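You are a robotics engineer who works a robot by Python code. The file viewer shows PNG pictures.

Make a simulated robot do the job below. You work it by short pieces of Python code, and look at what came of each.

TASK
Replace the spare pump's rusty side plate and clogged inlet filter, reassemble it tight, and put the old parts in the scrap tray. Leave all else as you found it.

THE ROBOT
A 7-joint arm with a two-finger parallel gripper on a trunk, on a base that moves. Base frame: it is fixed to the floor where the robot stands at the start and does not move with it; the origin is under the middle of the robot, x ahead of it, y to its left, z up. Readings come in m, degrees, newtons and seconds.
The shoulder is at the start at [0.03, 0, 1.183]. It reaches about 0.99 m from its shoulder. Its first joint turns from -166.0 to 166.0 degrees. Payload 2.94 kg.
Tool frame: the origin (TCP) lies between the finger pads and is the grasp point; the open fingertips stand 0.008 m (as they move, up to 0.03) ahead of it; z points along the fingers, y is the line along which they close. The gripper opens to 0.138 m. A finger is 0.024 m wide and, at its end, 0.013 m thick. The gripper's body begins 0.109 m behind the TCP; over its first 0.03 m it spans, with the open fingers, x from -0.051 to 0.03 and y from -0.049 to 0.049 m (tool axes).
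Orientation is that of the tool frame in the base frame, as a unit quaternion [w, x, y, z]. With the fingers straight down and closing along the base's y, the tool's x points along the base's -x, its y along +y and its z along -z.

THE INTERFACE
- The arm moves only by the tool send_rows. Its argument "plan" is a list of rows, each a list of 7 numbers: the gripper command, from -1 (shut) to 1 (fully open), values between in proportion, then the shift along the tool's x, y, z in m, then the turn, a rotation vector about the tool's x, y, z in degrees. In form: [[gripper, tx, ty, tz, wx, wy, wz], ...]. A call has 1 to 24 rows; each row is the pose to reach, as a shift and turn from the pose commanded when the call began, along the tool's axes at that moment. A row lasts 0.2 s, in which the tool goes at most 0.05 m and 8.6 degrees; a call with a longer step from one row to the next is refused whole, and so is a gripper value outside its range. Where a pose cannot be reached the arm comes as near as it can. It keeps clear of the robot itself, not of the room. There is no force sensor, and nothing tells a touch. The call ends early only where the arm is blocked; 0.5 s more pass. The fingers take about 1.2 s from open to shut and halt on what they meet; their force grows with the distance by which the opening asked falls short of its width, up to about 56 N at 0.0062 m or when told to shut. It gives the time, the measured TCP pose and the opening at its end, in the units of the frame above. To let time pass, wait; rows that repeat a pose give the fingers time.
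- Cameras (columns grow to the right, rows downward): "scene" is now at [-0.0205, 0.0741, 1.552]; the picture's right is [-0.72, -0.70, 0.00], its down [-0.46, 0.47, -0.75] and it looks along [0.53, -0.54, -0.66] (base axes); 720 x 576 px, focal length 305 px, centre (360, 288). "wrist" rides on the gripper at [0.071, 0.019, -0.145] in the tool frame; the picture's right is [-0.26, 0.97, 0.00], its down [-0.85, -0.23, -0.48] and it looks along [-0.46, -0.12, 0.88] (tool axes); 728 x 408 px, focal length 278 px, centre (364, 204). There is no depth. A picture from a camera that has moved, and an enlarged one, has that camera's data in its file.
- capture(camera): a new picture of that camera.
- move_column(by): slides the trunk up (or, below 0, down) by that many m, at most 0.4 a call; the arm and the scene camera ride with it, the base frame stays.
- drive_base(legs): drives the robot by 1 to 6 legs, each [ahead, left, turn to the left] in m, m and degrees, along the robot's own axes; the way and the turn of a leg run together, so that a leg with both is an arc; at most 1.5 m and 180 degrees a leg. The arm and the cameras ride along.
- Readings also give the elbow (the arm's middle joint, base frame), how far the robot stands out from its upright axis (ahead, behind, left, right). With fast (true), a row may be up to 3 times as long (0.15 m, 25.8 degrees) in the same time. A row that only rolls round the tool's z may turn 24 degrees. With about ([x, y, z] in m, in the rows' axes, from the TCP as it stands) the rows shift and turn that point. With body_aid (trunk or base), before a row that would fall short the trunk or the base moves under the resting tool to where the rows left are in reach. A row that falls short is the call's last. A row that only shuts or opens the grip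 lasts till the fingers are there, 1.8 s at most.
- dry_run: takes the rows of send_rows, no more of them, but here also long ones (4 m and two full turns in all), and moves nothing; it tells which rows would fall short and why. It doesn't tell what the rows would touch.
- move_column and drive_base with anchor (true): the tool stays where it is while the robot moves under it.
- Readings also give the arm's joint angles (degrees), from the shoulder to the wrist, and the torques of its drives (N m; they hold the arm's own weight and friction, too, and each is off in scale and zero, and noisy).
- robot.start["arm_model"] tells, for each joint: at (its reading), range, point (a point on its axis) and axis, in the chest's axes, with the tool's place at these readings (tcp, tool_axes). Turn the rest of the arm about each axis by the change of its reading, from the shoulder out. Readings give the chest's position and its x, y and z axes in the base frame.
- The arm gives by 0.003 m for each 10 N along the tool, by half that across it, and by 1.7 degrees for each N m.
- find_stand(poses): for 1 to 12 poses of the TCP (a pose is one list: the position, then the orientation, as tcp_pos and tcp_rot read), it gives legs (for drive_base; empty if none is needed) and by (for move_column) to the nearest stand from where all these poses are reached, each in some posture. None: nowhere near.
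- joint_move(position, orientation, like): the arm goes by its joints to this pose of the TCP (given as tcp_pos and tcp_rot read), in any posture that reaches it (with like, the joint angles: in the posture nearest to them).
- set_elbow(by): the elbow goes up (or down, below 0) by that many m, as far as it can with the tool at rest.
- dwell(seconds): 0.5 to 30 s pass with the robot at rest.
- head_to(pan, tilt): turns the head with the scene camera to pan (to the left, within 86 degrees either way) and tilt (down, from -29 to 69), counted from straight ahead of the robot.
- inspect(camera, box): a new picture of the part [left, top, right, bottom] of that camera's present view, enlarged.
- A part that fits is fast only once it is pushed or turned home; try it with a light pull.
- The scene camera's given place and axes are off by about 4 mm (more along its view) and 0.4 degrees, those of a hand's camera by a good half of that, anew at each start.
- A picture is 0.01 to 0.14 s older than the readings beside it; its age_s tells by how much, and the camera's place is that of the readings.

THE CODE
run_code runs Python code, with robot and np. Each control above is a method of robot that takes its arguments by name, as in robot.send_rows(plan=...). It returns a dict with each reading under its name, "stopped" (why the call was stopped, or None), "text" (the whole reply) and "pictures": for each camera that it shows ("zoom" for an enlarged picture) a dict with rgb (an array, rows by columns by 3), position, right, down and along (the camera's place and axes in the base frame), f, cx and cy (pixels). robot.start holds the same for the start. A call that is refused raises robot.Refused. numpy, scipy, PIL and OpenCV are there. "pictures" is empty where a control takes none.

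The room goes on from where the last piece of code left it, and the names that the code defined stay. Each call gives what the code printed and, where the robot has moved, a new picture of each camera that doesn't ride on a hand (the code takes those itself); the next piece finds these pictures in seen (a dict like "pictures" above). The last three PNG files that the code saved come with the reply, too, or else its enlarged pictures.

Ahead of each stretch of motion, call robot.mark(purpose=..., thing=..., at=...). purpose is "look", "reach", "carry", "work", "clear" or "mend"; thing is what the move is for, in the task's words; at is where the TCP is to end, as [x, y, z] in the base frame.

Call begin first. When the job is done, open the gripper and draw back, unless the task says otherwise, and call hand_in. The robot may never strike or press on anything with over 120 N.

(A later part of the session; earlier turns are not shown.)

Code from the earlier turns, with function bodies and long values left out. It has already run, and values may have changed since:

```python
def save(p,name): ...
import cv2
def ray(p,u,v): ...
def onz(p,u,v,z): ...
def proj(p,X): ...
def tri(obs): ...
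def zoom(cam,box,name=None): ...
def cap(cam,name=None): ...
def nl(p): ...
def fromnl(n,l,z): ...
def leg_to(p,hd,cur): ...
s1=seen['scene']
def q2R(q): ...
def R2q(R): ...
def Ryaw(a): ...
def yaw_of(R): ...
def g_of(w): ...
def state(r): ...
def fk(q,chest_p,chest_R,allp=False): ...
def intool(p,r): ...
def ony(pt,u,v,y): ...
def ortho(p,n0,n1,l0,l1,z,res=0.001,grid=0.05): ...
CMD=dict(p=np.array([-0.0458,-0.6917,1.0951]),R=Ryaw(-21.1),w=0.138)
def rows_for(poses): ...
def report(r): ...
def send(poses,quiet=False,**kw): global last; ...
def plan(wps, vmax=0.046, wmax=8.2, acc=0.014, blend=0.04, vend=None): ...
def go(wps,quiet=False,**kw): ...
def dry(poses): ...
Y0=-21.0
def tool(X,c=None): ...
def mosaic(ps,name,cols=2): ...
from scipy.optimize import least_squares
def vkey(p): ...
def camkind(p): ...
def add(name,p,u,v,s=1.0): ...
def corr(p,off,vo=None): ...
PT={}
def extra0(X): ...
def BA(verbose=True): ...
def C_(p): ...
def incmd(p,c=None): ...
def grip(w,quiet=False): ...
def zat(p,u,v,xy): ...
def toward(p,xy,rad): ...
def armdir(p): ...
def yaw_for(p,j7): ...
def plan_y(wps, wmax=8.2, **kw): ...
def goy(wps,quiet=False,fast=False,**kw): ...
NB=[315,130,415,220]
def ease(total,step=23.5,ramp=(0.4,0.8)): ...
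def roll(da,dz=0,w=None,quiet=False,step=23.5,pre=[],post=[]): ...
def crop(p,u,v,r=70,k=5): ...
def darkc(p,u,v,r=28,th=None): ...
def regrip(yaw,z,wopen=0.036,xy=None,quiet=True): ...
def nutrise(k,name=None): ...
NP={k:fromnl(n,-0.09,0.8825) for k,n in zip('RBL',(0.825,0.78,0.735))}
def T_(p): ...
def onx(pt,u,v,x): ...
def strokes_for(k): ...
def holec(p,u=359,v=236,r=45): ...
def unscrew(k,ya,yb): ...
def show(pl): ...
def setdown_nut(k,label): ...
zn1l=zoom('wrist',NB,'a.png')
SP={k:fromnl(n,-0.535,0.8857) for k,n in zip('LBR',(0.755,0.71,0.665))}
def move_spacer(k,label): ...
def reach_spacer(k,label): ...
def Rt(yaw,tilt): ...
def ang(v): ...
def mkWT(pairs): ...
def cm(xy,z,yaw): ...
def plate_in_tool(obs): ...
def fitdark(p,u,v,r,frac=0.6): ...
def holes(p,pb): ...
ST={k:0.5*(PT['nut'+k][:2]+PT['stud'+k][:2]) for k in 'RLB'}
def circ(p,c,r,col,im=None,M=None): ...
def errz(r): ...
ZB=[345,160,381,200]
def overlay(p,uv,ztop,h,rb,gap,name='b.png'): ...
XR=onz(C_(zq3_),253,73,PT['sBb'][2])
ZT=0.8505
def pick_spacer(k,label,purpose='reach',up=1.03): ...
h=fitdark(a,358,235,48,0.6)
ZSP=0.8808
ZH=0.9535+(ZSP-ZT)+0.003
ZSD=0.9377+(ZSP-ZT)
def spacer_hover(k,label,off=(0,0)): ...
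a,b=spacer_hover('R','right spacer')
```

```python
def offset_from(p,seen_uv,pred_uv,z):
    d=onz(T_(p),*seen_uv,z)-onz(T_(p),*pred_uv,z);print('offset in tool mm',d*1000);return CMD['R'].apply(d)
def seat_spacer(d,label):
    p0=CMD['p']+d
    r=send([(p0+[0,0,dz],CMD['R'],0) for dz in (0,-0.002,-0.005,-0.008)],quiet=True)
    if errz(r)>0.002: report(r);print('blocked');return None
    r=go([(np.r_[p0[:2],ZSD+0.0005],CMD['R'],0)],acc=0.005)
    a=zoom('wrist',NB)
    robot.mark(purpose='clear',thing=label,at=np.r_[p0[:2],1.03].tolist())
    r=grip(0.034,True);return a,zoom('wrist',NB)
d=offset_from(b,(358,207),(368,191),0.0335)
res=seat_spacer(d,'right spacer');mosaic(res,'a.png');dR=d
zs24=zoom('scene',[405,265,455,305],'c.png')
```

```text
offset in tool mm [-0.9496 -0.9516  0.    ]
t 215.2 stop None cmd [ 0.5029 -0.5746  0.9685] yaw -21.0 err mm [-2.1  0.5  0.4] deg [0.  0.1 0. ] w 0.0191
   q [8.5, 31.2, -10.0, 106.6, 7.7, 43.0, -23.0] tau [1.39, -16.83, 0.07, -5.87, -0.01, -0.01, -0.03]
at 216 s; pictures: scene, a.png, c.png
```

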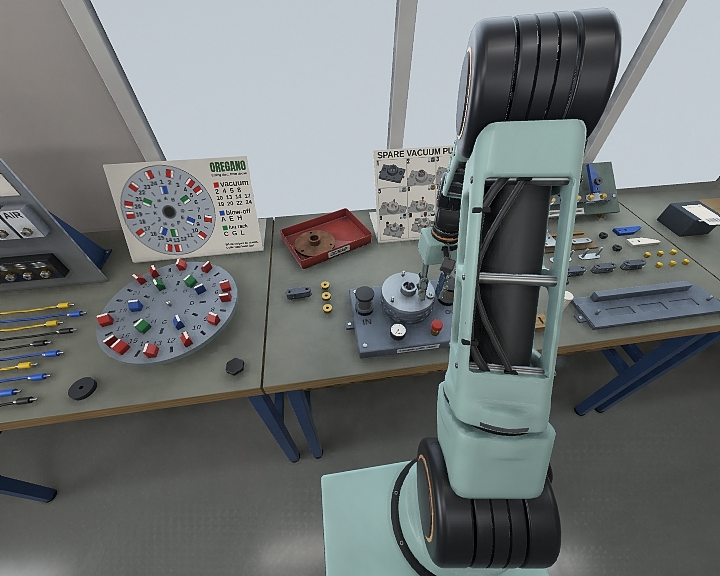

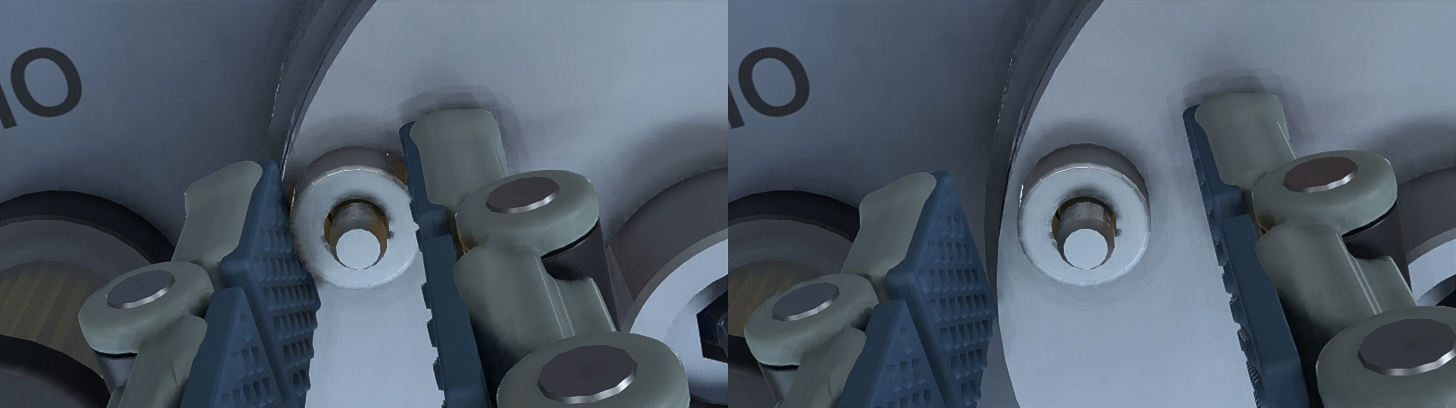

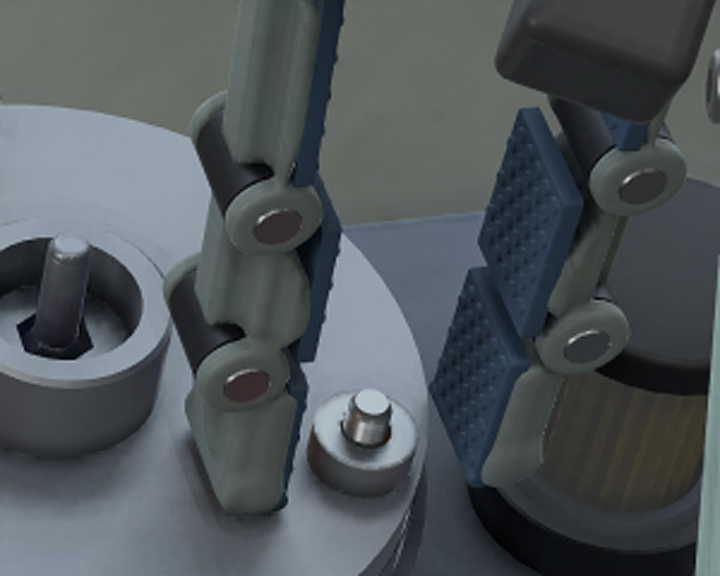

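```python
for k in 'BL': SP[k][2]=ZSP
a0=pick_spacer('B','back spacer')
h=fitdark(a0,358,228,52,0.6);e=onz(T_(a0),*h,0.0215);print(h,e);save(a0,'c.png')
assert np.abs(e[:2]).max()<0.003
a,b=spacer_hover('B','back spacer');c=overlay(b,(367,209),0.0215,0.008,0.0046,0.003)
```

```text
t 219.2 stop None cmd [ 0.4749 -0.7506  0.8808] yaw -21.0 err mm [0.6 1.  0. ] deg [0.  0.1 0. ] w 0.0335
   q [26.2, 53.5, -9.1, 81.0, 10.1, 46.4, -38.9] tau [0.83, -21.69, -0.38, -5.76, 0.06, -0.07, 0.01]
(352.6053161621094, 225.9940643310547) [ 0.0015 -0.0002  0.0215]
t 219.9 stop None cmd [ 0.4749 -0.7506  0.8808] yaw -21.0 err mm [0.6 1.1 0. ] deg [0.  0.1 0. ] w 0.0187
   q [26.2, 53.5, -9.1, 81.0, 10.1, 46.4, -38.9] tau [0.98, -21.67, 0.06, -6.64, 0.05, 0.03, 0.05]
t 223.3 stop None cmd [ 0.602  -0.5579  0.9868] yaw -21.0 err mm [-0.   1.5 -1.5] deg [0.  0.1 0. ] w 0.0187
   q [2.3, 38.9, -9.4, 88.9, 7.5, 53.0, -14.4] tau [1.47, -20.07, 0.1, -6.66, 0.03, -0.12, -0.08]
centre in tool [0.001  0.0002 0.0215]
at 223 s; pictures: scene, c.png, b.png
```

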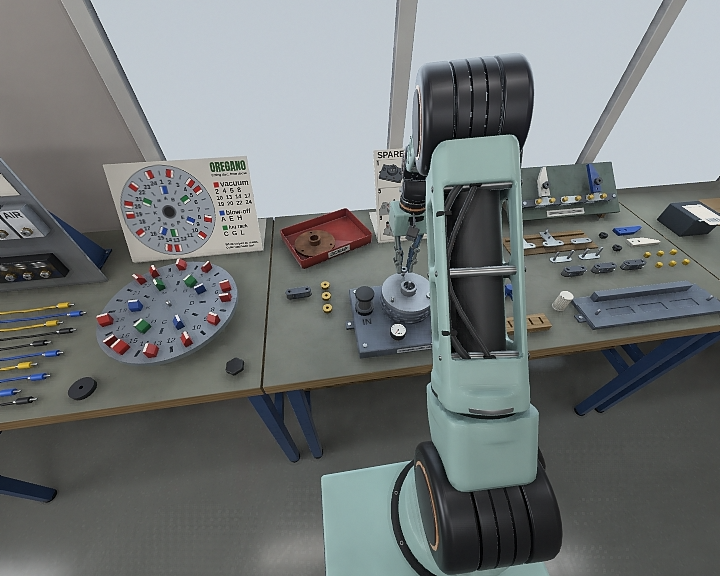

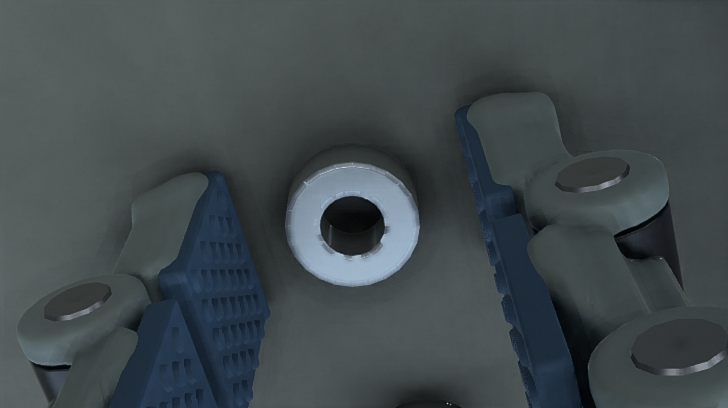

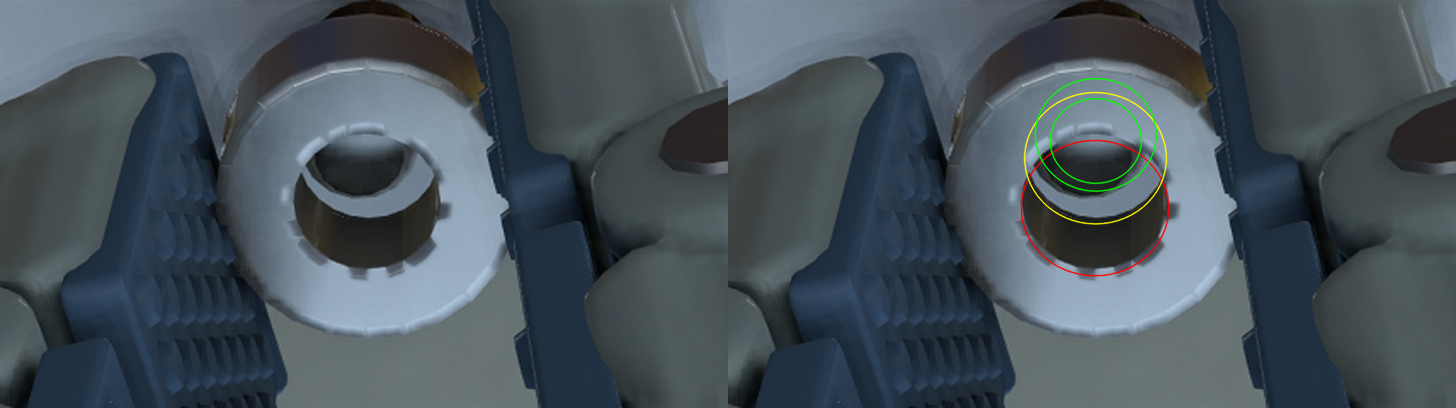

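```python
d=offset_from(b,(360,196),(367,184),0.0335);dB=d
res=seat_spacer(d,'back spacer');mosaic(res,'a.png')
a0=pick_spacer('L','left spacer')
h=fitdark(a0,358,228,52,0.6);e=onz(T_(a0),*h,0.0215);print(h,e);save(a0,'c.png')
assert np.abs(e[:2]).max()<0.003
a,b=spacer_hover('L','left spacer',off=0.5*(dB+dR)[:2]);c=overlay(b,(367,205),0.0215,0.008,0.0046,0.003)
```

```text
offset in tool mm [-0.7183 -0.6798  0.    ]
t 225.3 stop None cmd [ 0.6024 -0.5588  0.9685] yaw -21.0 err mm [ 0.2  1.  -1.2] deg [0.  0.1 0. ] w 0.0187
   q [2.5, 40.5, -9.1, 89.3, 7.7, 51.0, -14.5] tau [0.52, -19.8, 0.21, -6.17, 0.11, -0.05, 0.03]
t 229.4 stop None cmd [ 0.5168 -0.7658  0.8808] yaw -21.0 err mm [ 0.2  1.  -0.2] deg [0.  0.1 0. ] w 0.0338
   q [25.1, 58.7, -8.4, 69.9, 9.2, 52.2, -35.3] tau [1.2, -23.53, -0.12, -6.1, 0.13, -0.09, -0.09]
(351.58559799194336, 231.78158950805664) [ 0.0007 -0.0006  0.0215]
t 230.4 stop None cmd [ 0.5168 -0.7658  0.8808] yaw -21.0 err mm [ 0.2  1.  -0.1] deg [0.  0.1 0. ] w 0.0189
   q [25.1, 58.7, -8.4, 69.9, 9.2, 52.2, -35.4] tau [0.26, -22.9, -0.14, -7.28, 0.08, 0.02, 0.04]
t 233.9 stop None cmd [ 0.5392 -0.4806  0.9868] yaw -21.0 err mm [ 0.4  2.  -0.8] deg [0.2 0.2 0. ] w 0.0189
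   q [-2.4, 27.0, -8.2, 109.8, 5.6, 43.7, -9.2] tau [1.59, -15.93, 0.5, -5.9, 0.07, -0.04, 0.05]
centre in tool [0.0012 0.0003 0.0215]
at 234 s; pictures: scene, a.png, c.png, b.png
```

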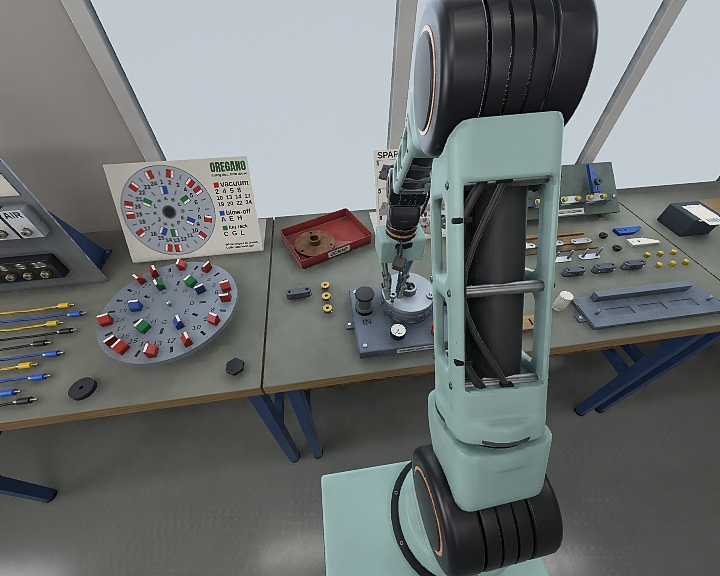

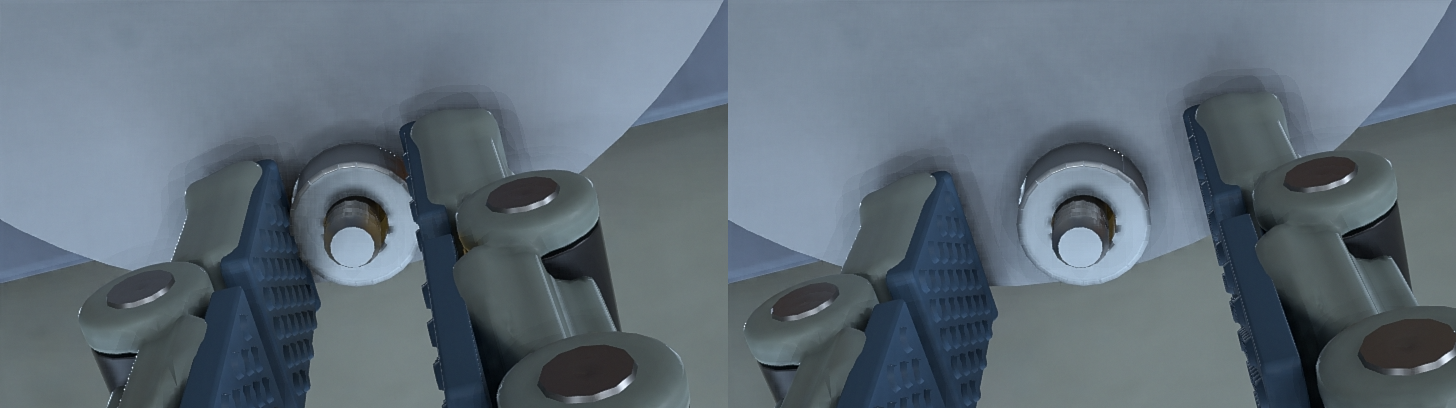

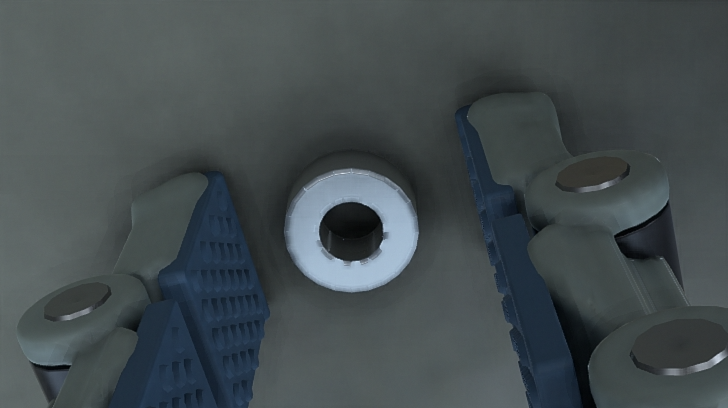

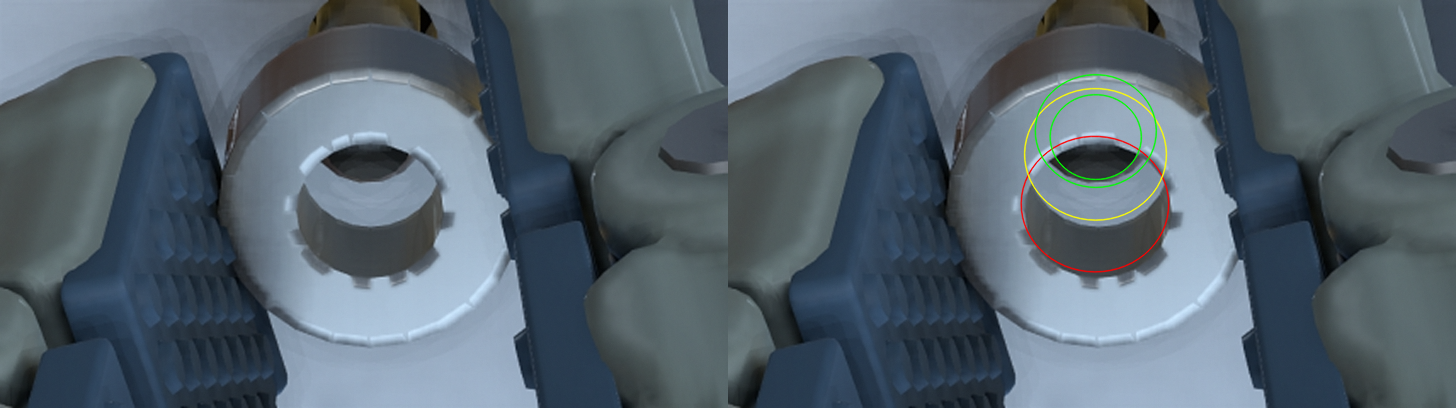

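```python
d=offset_from(b,(367,182),(371,192),0.0335)
res=seat_spacer(d,'left spacer');mosaic(res,'a.png')
ZNP=0.885
def pick_nut(k,label,wmax=8.2,fast=False,ylift=None):
    G=np.r_[NP[k][:2],ZNP];y0=CMD['yaw'];dy=Y0-y0
    robot.mark(purpose='reach',thing=label,at=G.tolist())
    r=goy([(np.r_[CMD['p'][:2],1.035],y0+0.06*dy,0.036),(G+[0,0,0.15],Y0-0.2*dy,0.04),(G,Y0,0.04)],blend=[0.03,0.06],vend=0.006,wmax=wmax,fast=fast)
    a=zoom('wrist',NB);h=holec(a,359,240,52);e=onz(T_(a),h[0],h[1],ZNP-0.8652);print(h,e);return a,e
a0,e=pick_nut('L','left thumb nut');save(a0,'b.png')
```

```text
offset in tool mm [ 0.7684 -0.0686  0.    ]
t 235.9 stop None cmd [ 0.5385 -0.4803  0.9685] yaw -21.0 err mm [0.2 0.2 0.8] deg [0.  0.1 0. ] w 0.0189
   q [-2.1, 28.9, -7.9, 110.5, 6.0, 41.1, -9.6] tau [0.69, -15.94, 0.5, -5.57, 0.05, -0.12, 0.02]
t 239.7 stop None cmd [ 0.6557 -0.344   0.885 ] yaw -21.0 err mm [ 2.   0.4 -0.8] deg [ 0.1 -0.   0. ] w 0.0399
   q [-17.4, 46.7, -3.8, 94.1, 4.4, 39.3, 11.2] tau [0.72, -19.81, 0.08, -5.61, 0.06, -0.13, -0.03]
(359.13609313964844, 236.41745376586914, (57.49352264404297, 64.07479095458984)) [0.0005 0.0005 0.0198]
at 240 s; pictures: scene, a.png, b.png
```

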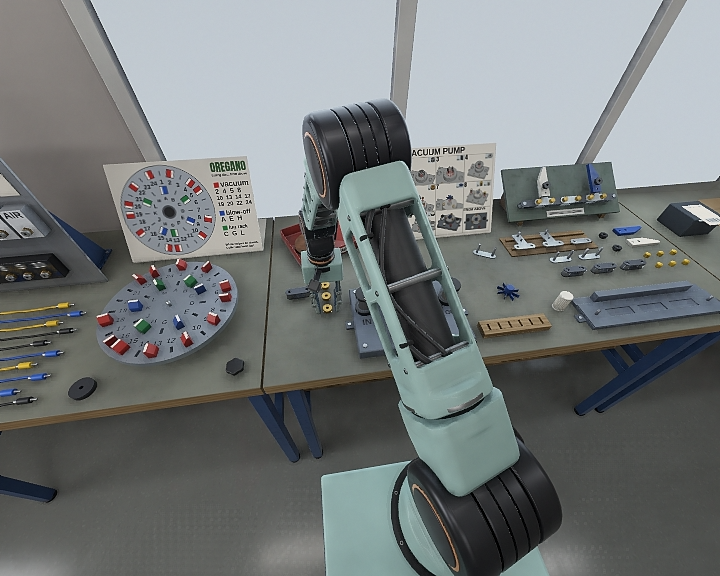

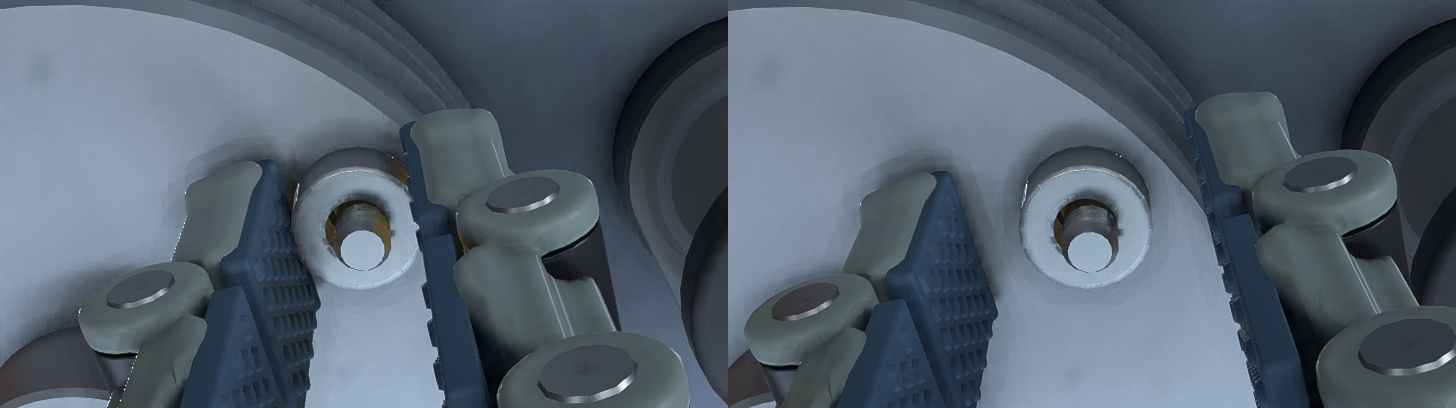

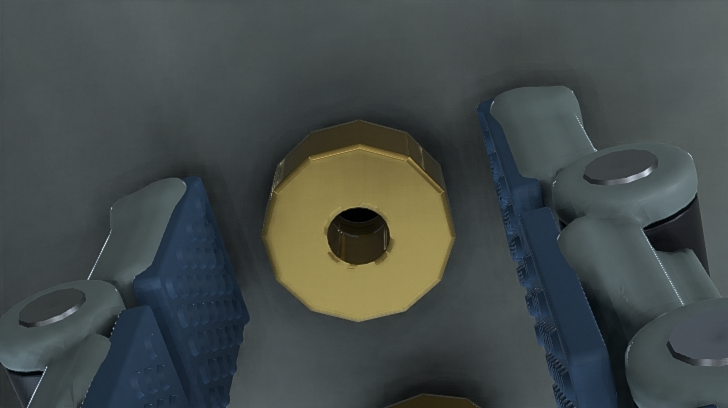

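```python
ZNH=0.9895
def nut_hover(k,label,off=(0,0)):
    ya,yb=strokes_for(k);H=np.r_[ST[k]+np.array(off),ZNH]
    robot.mark(purpose='carry',thing=label,at=np.r_[ST[k],0.9845].tolist())
    r=grip(0);assert 0.023<r['grip_width']<0.03
    p0=CMD['p'].copy()
    r=goy([(p0+[0,0,0.15],Y0+50,0),(H+[0,0,0.05],yb-12,0),(H,yb,0)],blend=[0.05,0.03],vend=0.005,wmax=16,fast=True)
    return zoom('wrist',NB),zoom('wrist',[345,155,381,200]),cap('wrist')
a,b,w=nut_hover('L','left thumb nut');mosaic([a,b,w],'a.png');zs25=zoom('scene',[375,270,425,310],'c.png')
```

```text
t 240.8 stop None cmd [ 0.6557 -0.344   0.885 ] yaw -21.0 err mm [ 2.1  0.4 -1. ] deg [ 0.1 -0.   0. ] w 0.0269
   q [-17.4, 46.7, -3.8, 94.1, 4.5, 39.2, 11.2] tau [1.06, -20.08, 0.6, -5.34, 0.13, 0.03, 0.03]
t 244.8 stop None cmd [ 0.5387 -0.4795  0.9895] yaw 161.7 err mm [ 0.1  0.5 -0.2] deg [-0.1  0.2 -0.1] w 0.0269
   q [34.1, 31.4, 37.5, 109.8, -25.7, 47.6, -165.4] tau [0.74, -14.94, 3.46, -6.05, 0.11, -0.02, -0.01]
at 245 s; pictures: scene, a.png, c.png
```

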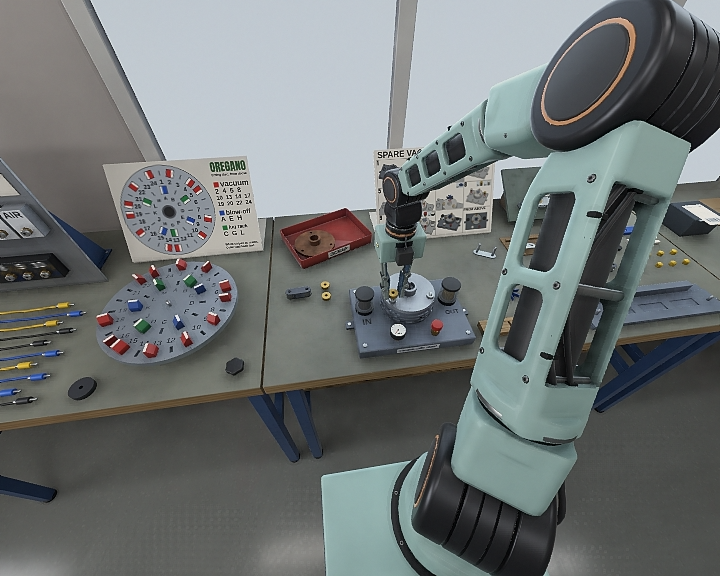

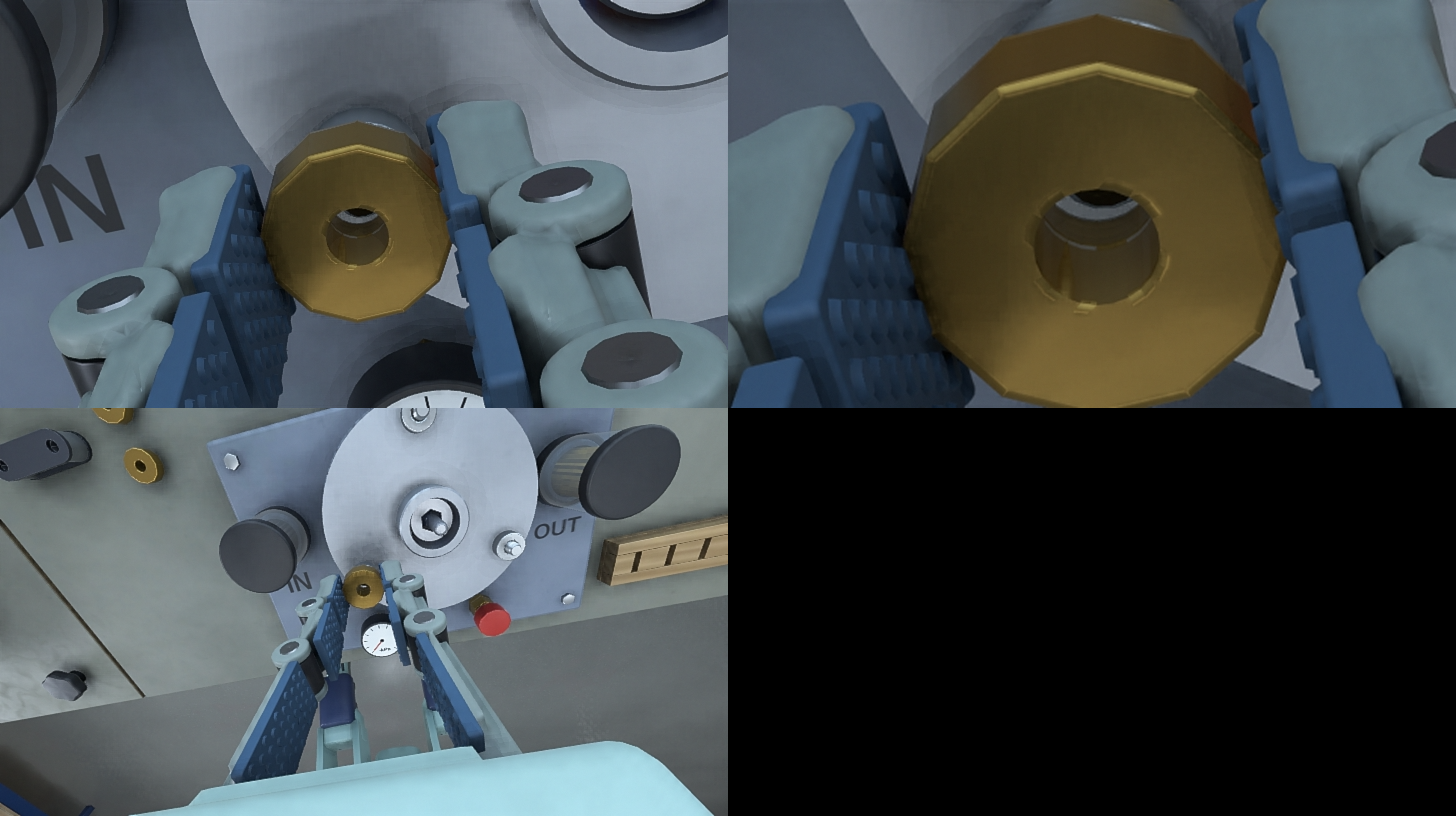

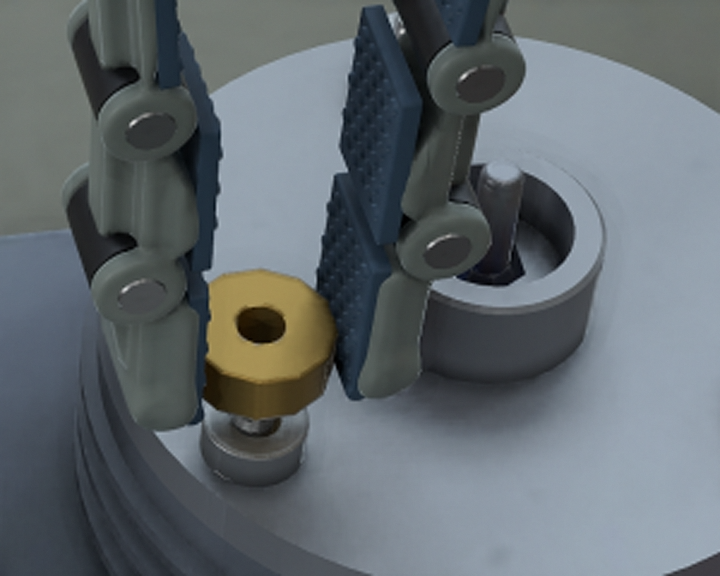

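```python
c=overlay(b,(368.5,247),0.0195,0.0148,0.0044,0.0015)
print('nut in world by scene',onz(C_(zs25),261,325,ZNH-0.0200),ST['L'])
```

```text
centre in tool [0.0006 0.0002 0.0195]
nut in world by scene [ 0.5396 -0.4798  0.9695] [ 0.5387 -0.4795]
at 245 s; pictures: b.png
```

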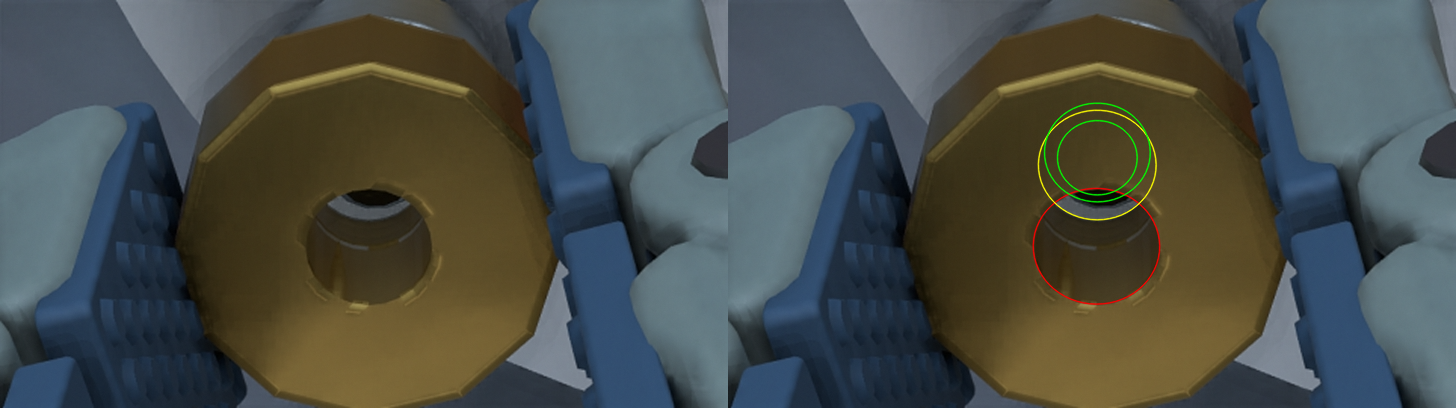

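```python
def nut_h(k,name=None):
    # nut height over its original tight height, from the scene camera, referred to a fixed bolt
    X=PT['nut'+k];uv=proj(C_(s1),X);z=zoom('scene',[uv[0]-20,uv[1]-18,uv[0]+20,uv[1]+14],name)
    q=C_(dict(s1));zz=dict(z);zz.update({kk:q[kk] for kk in('position','right','down','along')})
    u,v=proj(zz,X+[0,0,0.002]);c=darkc(z,int(u),int(v),42)
    h=zat2(zz,c[0],c[1],X)[2]-X[2];print('nut',k,'height over tight mm %.2f'%(h*1000),'area',c[2]);return z
def zat2(p,u,v,xy):
    o,d=ray(p,u,v);t=((np.array(xy[:2])-o[:2])@d[:2])/(d[:2]@d[:2]);return o+d*t
d=offset_from(b,(374,207),(369,202),0.0368)
ya,yb=strokes_for('L');p0=CMD['p']+d
robot.mark(purpose='work',thing='left thumb nut',at=[p0[0],p0[1],0.9805])
r=send([(np.r_[p0[:2],z],CMD['R'],0) for z in (0.9885,0.986,0.984)])
z1=nut_h('L')
r=roll(ya-yb,-0.0013)
zn=zoom('wrist',NB,'a.png');save(z1,'b.png')
```

```text
offset in tool mm [-0.4988  0.2611  0.    ]
t 245.6 stop None cmd [ 0.5382 -0.4796  0.984 ] yaw 161.7 err mm [-0.2  0.1  1.8] deg [-0.1  0.2 -0.1] w 0.0262
   q [36.5, 33.0, 40.8, 110.1, -28.9, 47.8, -162.9] tau [1.32, -12.63, 3.48, -5.03, 0.05, -0.16, -0.06]
nut L height over tight mm 5.00 area 1848
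t 249.6 stop None cmd [ 0.5382 -0.4796  0.9827] yaw 149.7 err mm [0.4 1.3 2.8] deg [ 0.1 -0.3  0.1] w 0.0262
   q [-31.4, 34.5, -45.4, 110.5, 32.8, 48.5, 157.7] tau [-0.35, -12.92, -2.3, -5.38, 0.11, 0.03, 0.0]
at 250 s; pictures: scene, a.png, b.png
```

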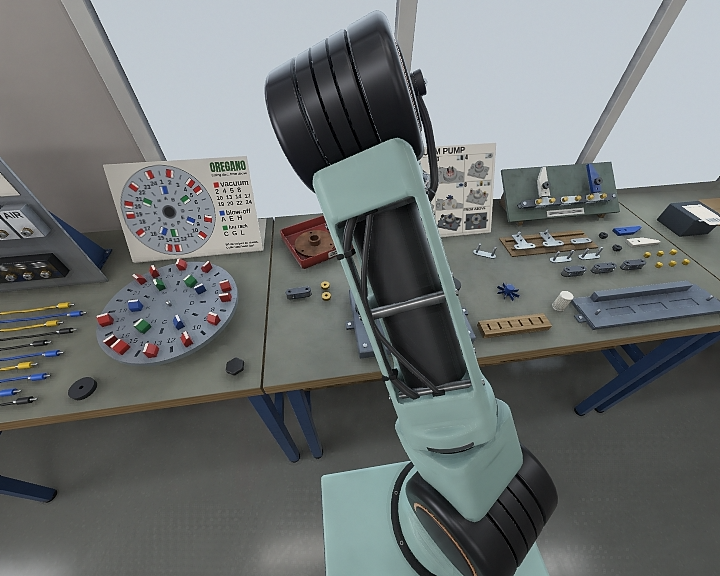

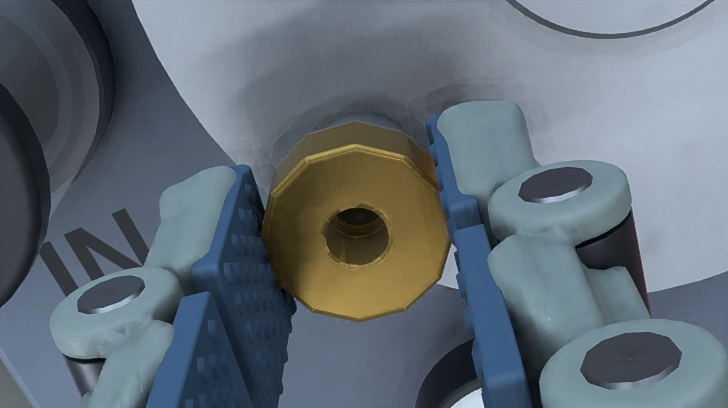

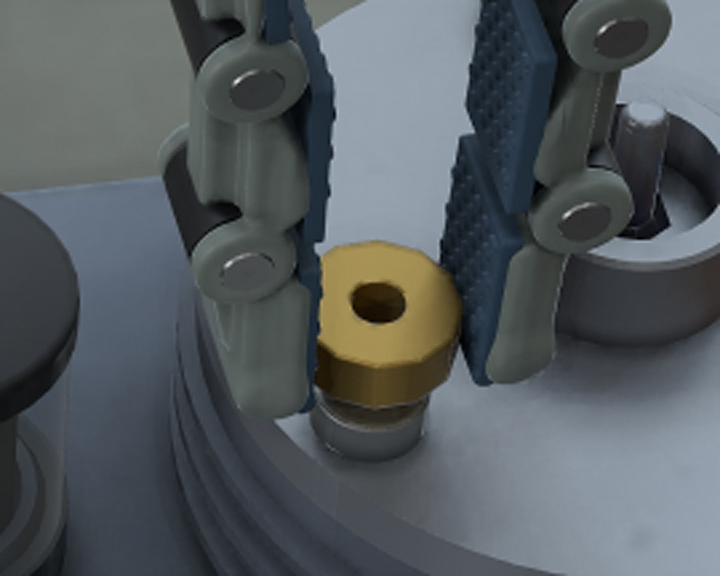

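```python
r=regrip(yb,0.9845,xy=ST['L'],quiet=False)
z2=nut_h('L','b.png');zn=zoom('wrist',NB,'a.png')
```

```text
t 254.7 stop None cmd [ 0.5387 -0.4795  0.9845] yaw 161.7 err mm [-0.2  1.3  0.7] deg [-0.3  0.1  0.3] w 0.0266
   q [36.9, 32.9, 41.3, 110.6, -29.6, 47.2, -162.5] tau [-0.52, -14.64, 4.9, -4.97, 0.58, -0.32, -0.01]
nut L height over tight mm 3.75 area 1856
at 255 s; pictures: scene, b.png, a.png
```

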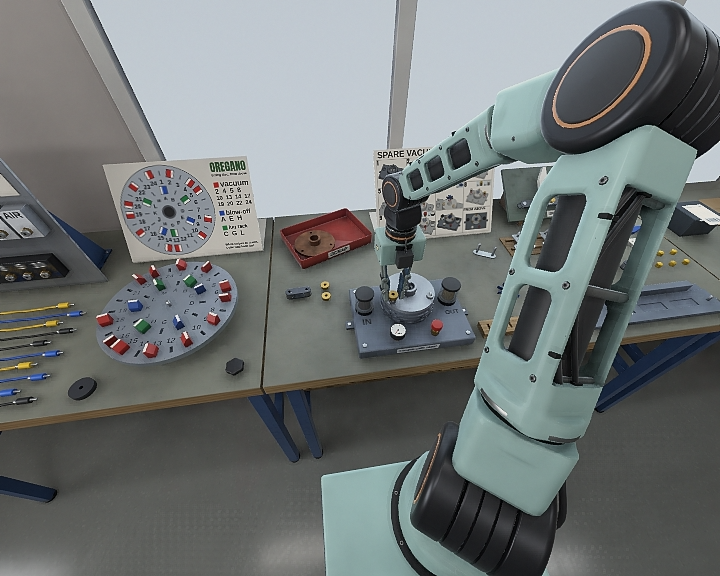

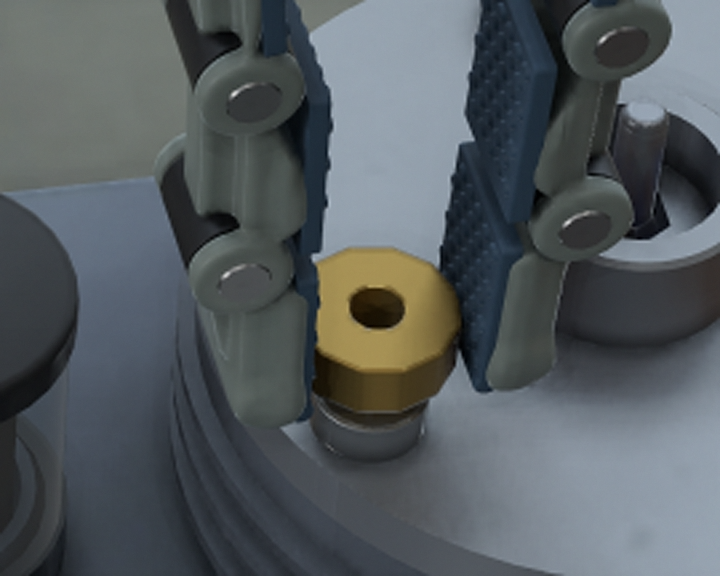

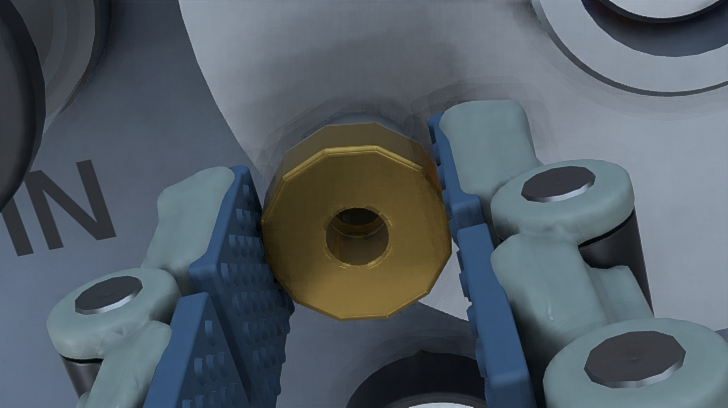

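```python
r=roll(ya-yb,-0.0014)
r=regrip(yb,0.9832)
r=roll(ya-yb,-0.0014)
r=regrip(yb,0.9819,quiet=False)
z2=nut_h('L','b.png');zn=zoom('wrist',NB,'a.png')
```

```text
t 258.7 stop None cmd [ 0.5387 -0.4795  0.9831] yaw 149.7 err mm [-1.2  0.6 -0.9] deg [-0.3  0.1 -0.3] w 0.0266
   q [-31.5, 34.8, -45.1, 110.4, 32.3, 48.4, 158.7] tau [-1.39, -15.39, -2.01, -7.92, 0.86, -0.28, 0.01]
t 267.8 stop None cmd [ 0.5387 -0.4795  0.9818] yaw 149.7 err mm [-0.5 -0.2  1. ] deg [-0.1 -0.1 -0.3] w 0.0258
   q [-31.1, 34.8, -44.9, 110.5, 32.7, 48.1, 158.2] tau [-1.15, -15.29, -1.85, -6.84, 0.73, 0.17, 0.02]
t 273.5 stop None cmd [ 0.5387 -0.4795  0.9819] yaw 161.7 err mm [-0.6 -0.1  0.9] deg [-0.1  0.4  0.2] w 0.0269
   q [37.2, 33.9, 41.8, 110.1, -30.4, 47.9, -161.9] tau [-0.28, -14.99, 4.38, -5.4, 0.27, -0.15, 0.06]
nut L height over tight mm 1.19 area 1837
at 274 s; pictures: scene, b.png, a.png
```

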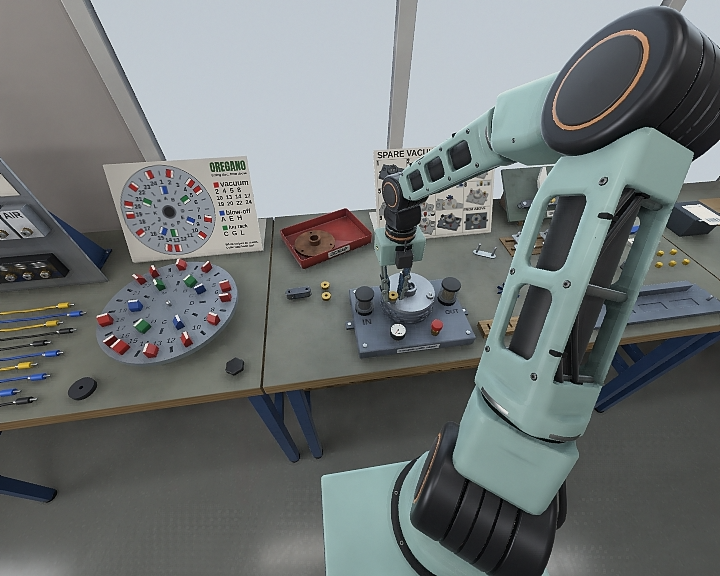

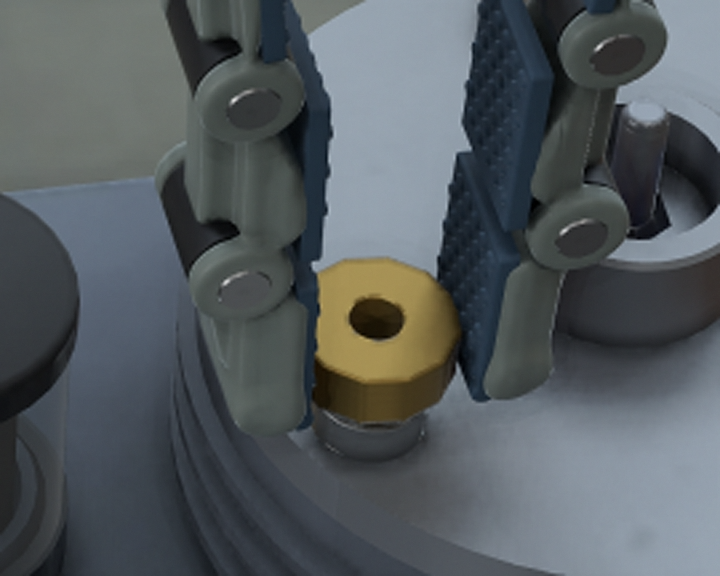

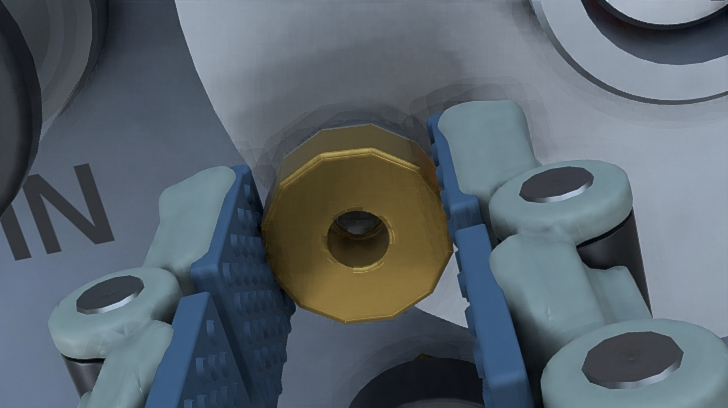

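```python
r=roll(-310,-0.0012)
ims=[zoom('wrist',[345,155,381,200])]
def twist(da):
    y=CMD['yaw'];n=max(1,int(np.ceil(abs(da)/8)))
    r=send([(CMD['p'],Ryaw(y+da*(i+1)/n),CMD['w']) for i in range(n)],quiet=True);CMD['yaw']=y+da
    er=(q2R(r['tcp_rot'])*CMD['R'].inv()).as_rotvec(degrees=True)[2]
    print('yaw %.0f'%CMD['yaw'],'lag %.1f'%er,'tau7',r['joint torques'][6],'w',r['grip_width']);return r
for i in range(3):
    r=twist(-14);ims.append(zoom('wrist',[345,155,381,200]))
    if abs(r['joint torques'][6])>0.3: break
mosaic(ims,'a.png')
```

```text
t 277.0 stop None cmd [ 0.5387 -0.4795  0.9807] yaw -148.3 err mm [ 0.2 -0.1 -1.7] deg [-0.1  0.1 -0.1] w 0.0269
   q [-20.5, 30.5, -30.5, 110.5, 21.2, 44.6, 105.4] tau [-1.9, -15.32, -0.69, -6.6, 0.68, -0.07, 0.06]
yaw -162 lag -0.3 tau7 0.12 w 0.0263
yaw -176 lag 0.0 tau7 0.19 w 0.0257
yaw -190 lag 0.6 tau7 0.43 w 0.0257
at 279 s; pictures: scene, a.png
```

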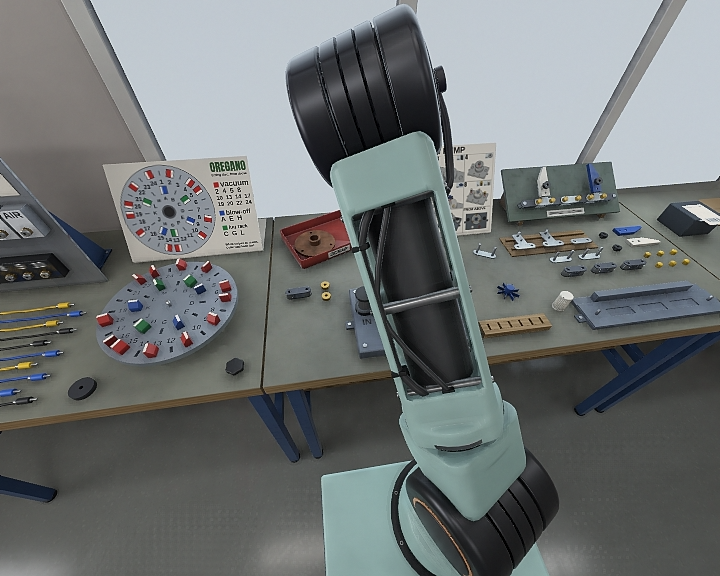

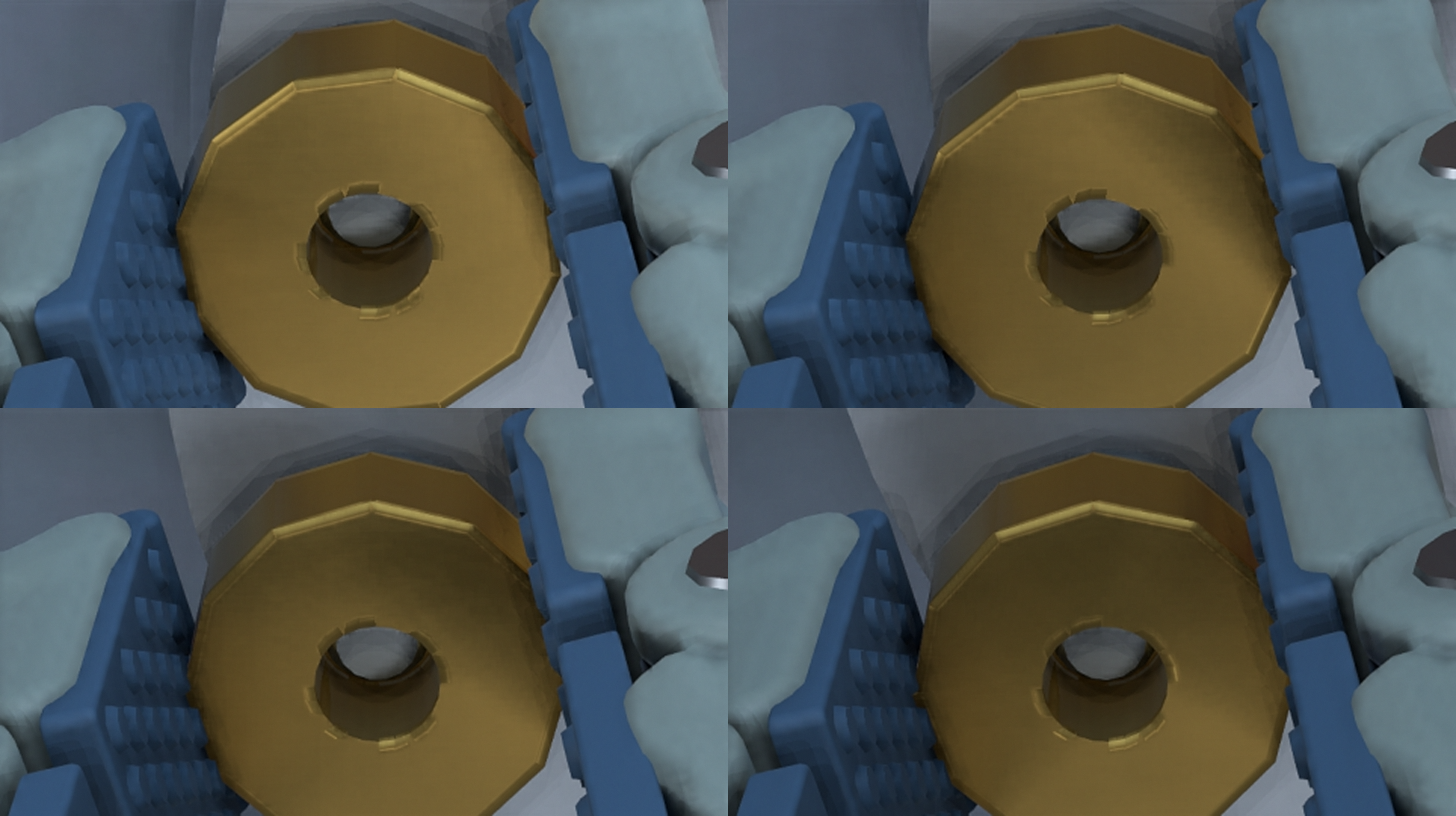

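```python
ims=[ims[-1]]
for i in range(2):
    r=twist(-10);ims.append(zoom('wrist',[345,155,381,200]))
    if abs(r['joint torques'][6])>0.95: break
mosaic(ims,'a.png');report(r)
```

```text
yaw -200 lag 1.0 tau7 0.65 w 0.0262
yaw -210 lag 0.9 tau7 0.68 w 0.0267
t 280.8 stop None cmd [ 0.5387 -0.4795  0.9807] yaw 149.7 err mm [-0.9 -0.4 -0.8] deg [-0.5  0.   0.9] w 0.0267
   q [-31.3, 35.0, -44.8, 110.4, 32.5, 47.8, 157.4] tau [-0.04, -15.28, -1.67, -4.98, 0.98, 0.93, 0.68]
at 281 s; pictures: scene, a.png
```

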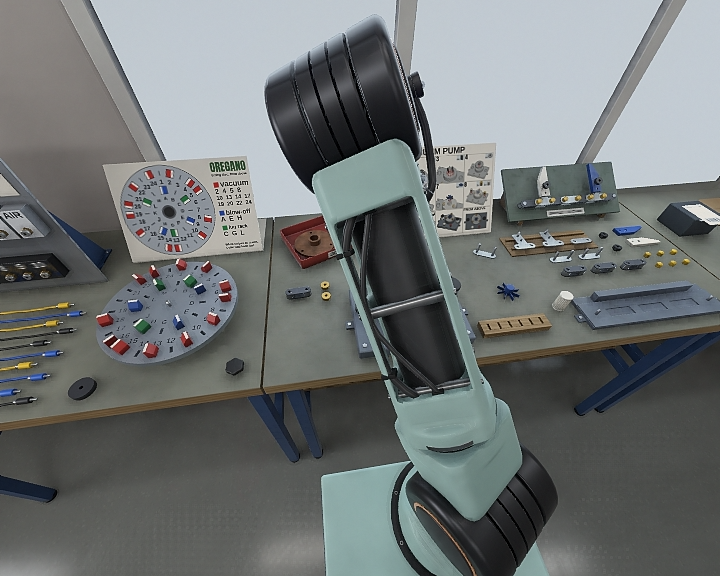

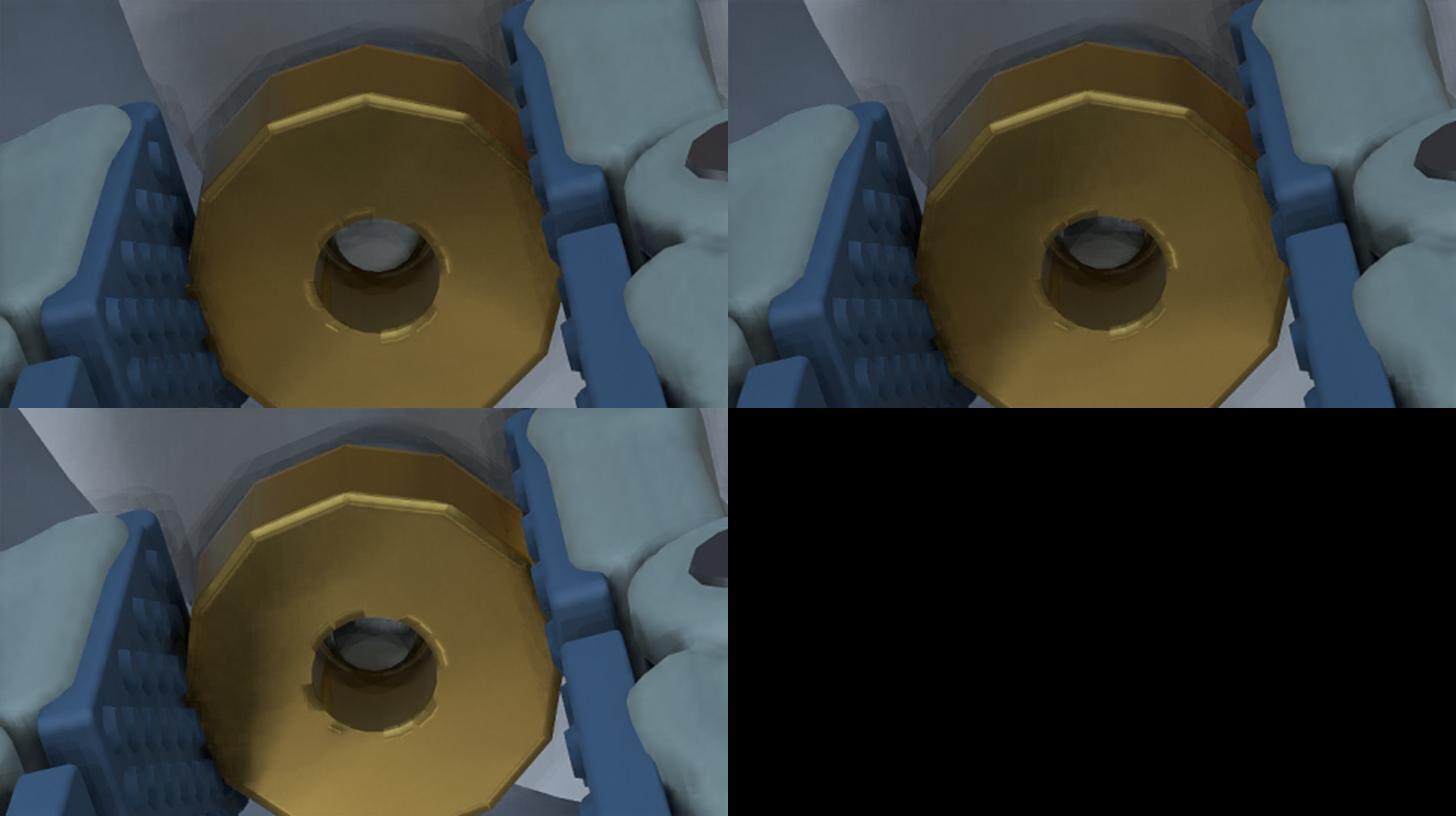

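```python
def phase(p,cz=0.0195):
    # turn of the 12-sided nut in the tool frame, from the top rim's far-from-pad arc
    h=None;im=p['rgb'].astype(float);y=im[...,0]+im[...,1]-2*im[...,2];lum=im.sum(2)
    m=((im[...,0]>im[...,2]*1.35)&(im[...,0]>30)).astype(np.uint8);m=cv2.morphologyEx(m,cv2.MORPH_OPEN,np.ones((3,3)))
    cs,_=cv2.findContours(m,cv2.RETR_EXTERNAL,cv2.CHAIN_APPROX_NONE);c=max(cs,key=cv2.contourArea)[:,0]+.5
    X=np.array([onz(T_(p),u,v,cz)[:2] for u,v in c]);X=X[(X[:,0]<-0.004)&(np.abs(X[:,1])<0.0115)]
    def f(x):
        d=X-x[:2];a=np.arctan2(d[:,1],d[:,0])-np.radians(x[2]);a=(a+np.pi/12)%(np.pi/6)-np.pi/12
        return np.hypot(*d.T)*np.cos(a)-x[3]
    s=min((least_squares(f,[0,0,a0,0.013],x_scale=[.001,.001,3,.001]) for a0 in (0,8,15,23)),key=lambda s:s.cost)
    return (s.x[2]+15)%30-15
ph0=phase(zoom('wrist',NB));r=twist(-8);p_=zoom('wrist',NB);ph1=phase(p_);print(ph0,ph1,'orig',phase(zn1l));report(r)
mosaic([ims[-1],zoom('wrist',[345,155,381,200])],'a.png')
```

```text
yaw -218 lag 0.5 tau7 0.4 w 0.0267
-8.65156993274097 13.42519317930547 orig 7.740086274900975
t 281.3 stop None cmd [ 0.5387 -0.4795  0.9807] yaw 141.7 err mm [0.1 0.5 0. ] deg [-0.1  0.4  0.5] w 0.0267
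   q [-32.3, 35.9, -46.6, 110.1, 34.1, 49.2, 164.4] tau [-0.44, -16.18, -2.51, -6.12, 0.89, 0.32, 0.4]
at 281 s; pictures: scene, a.png
```

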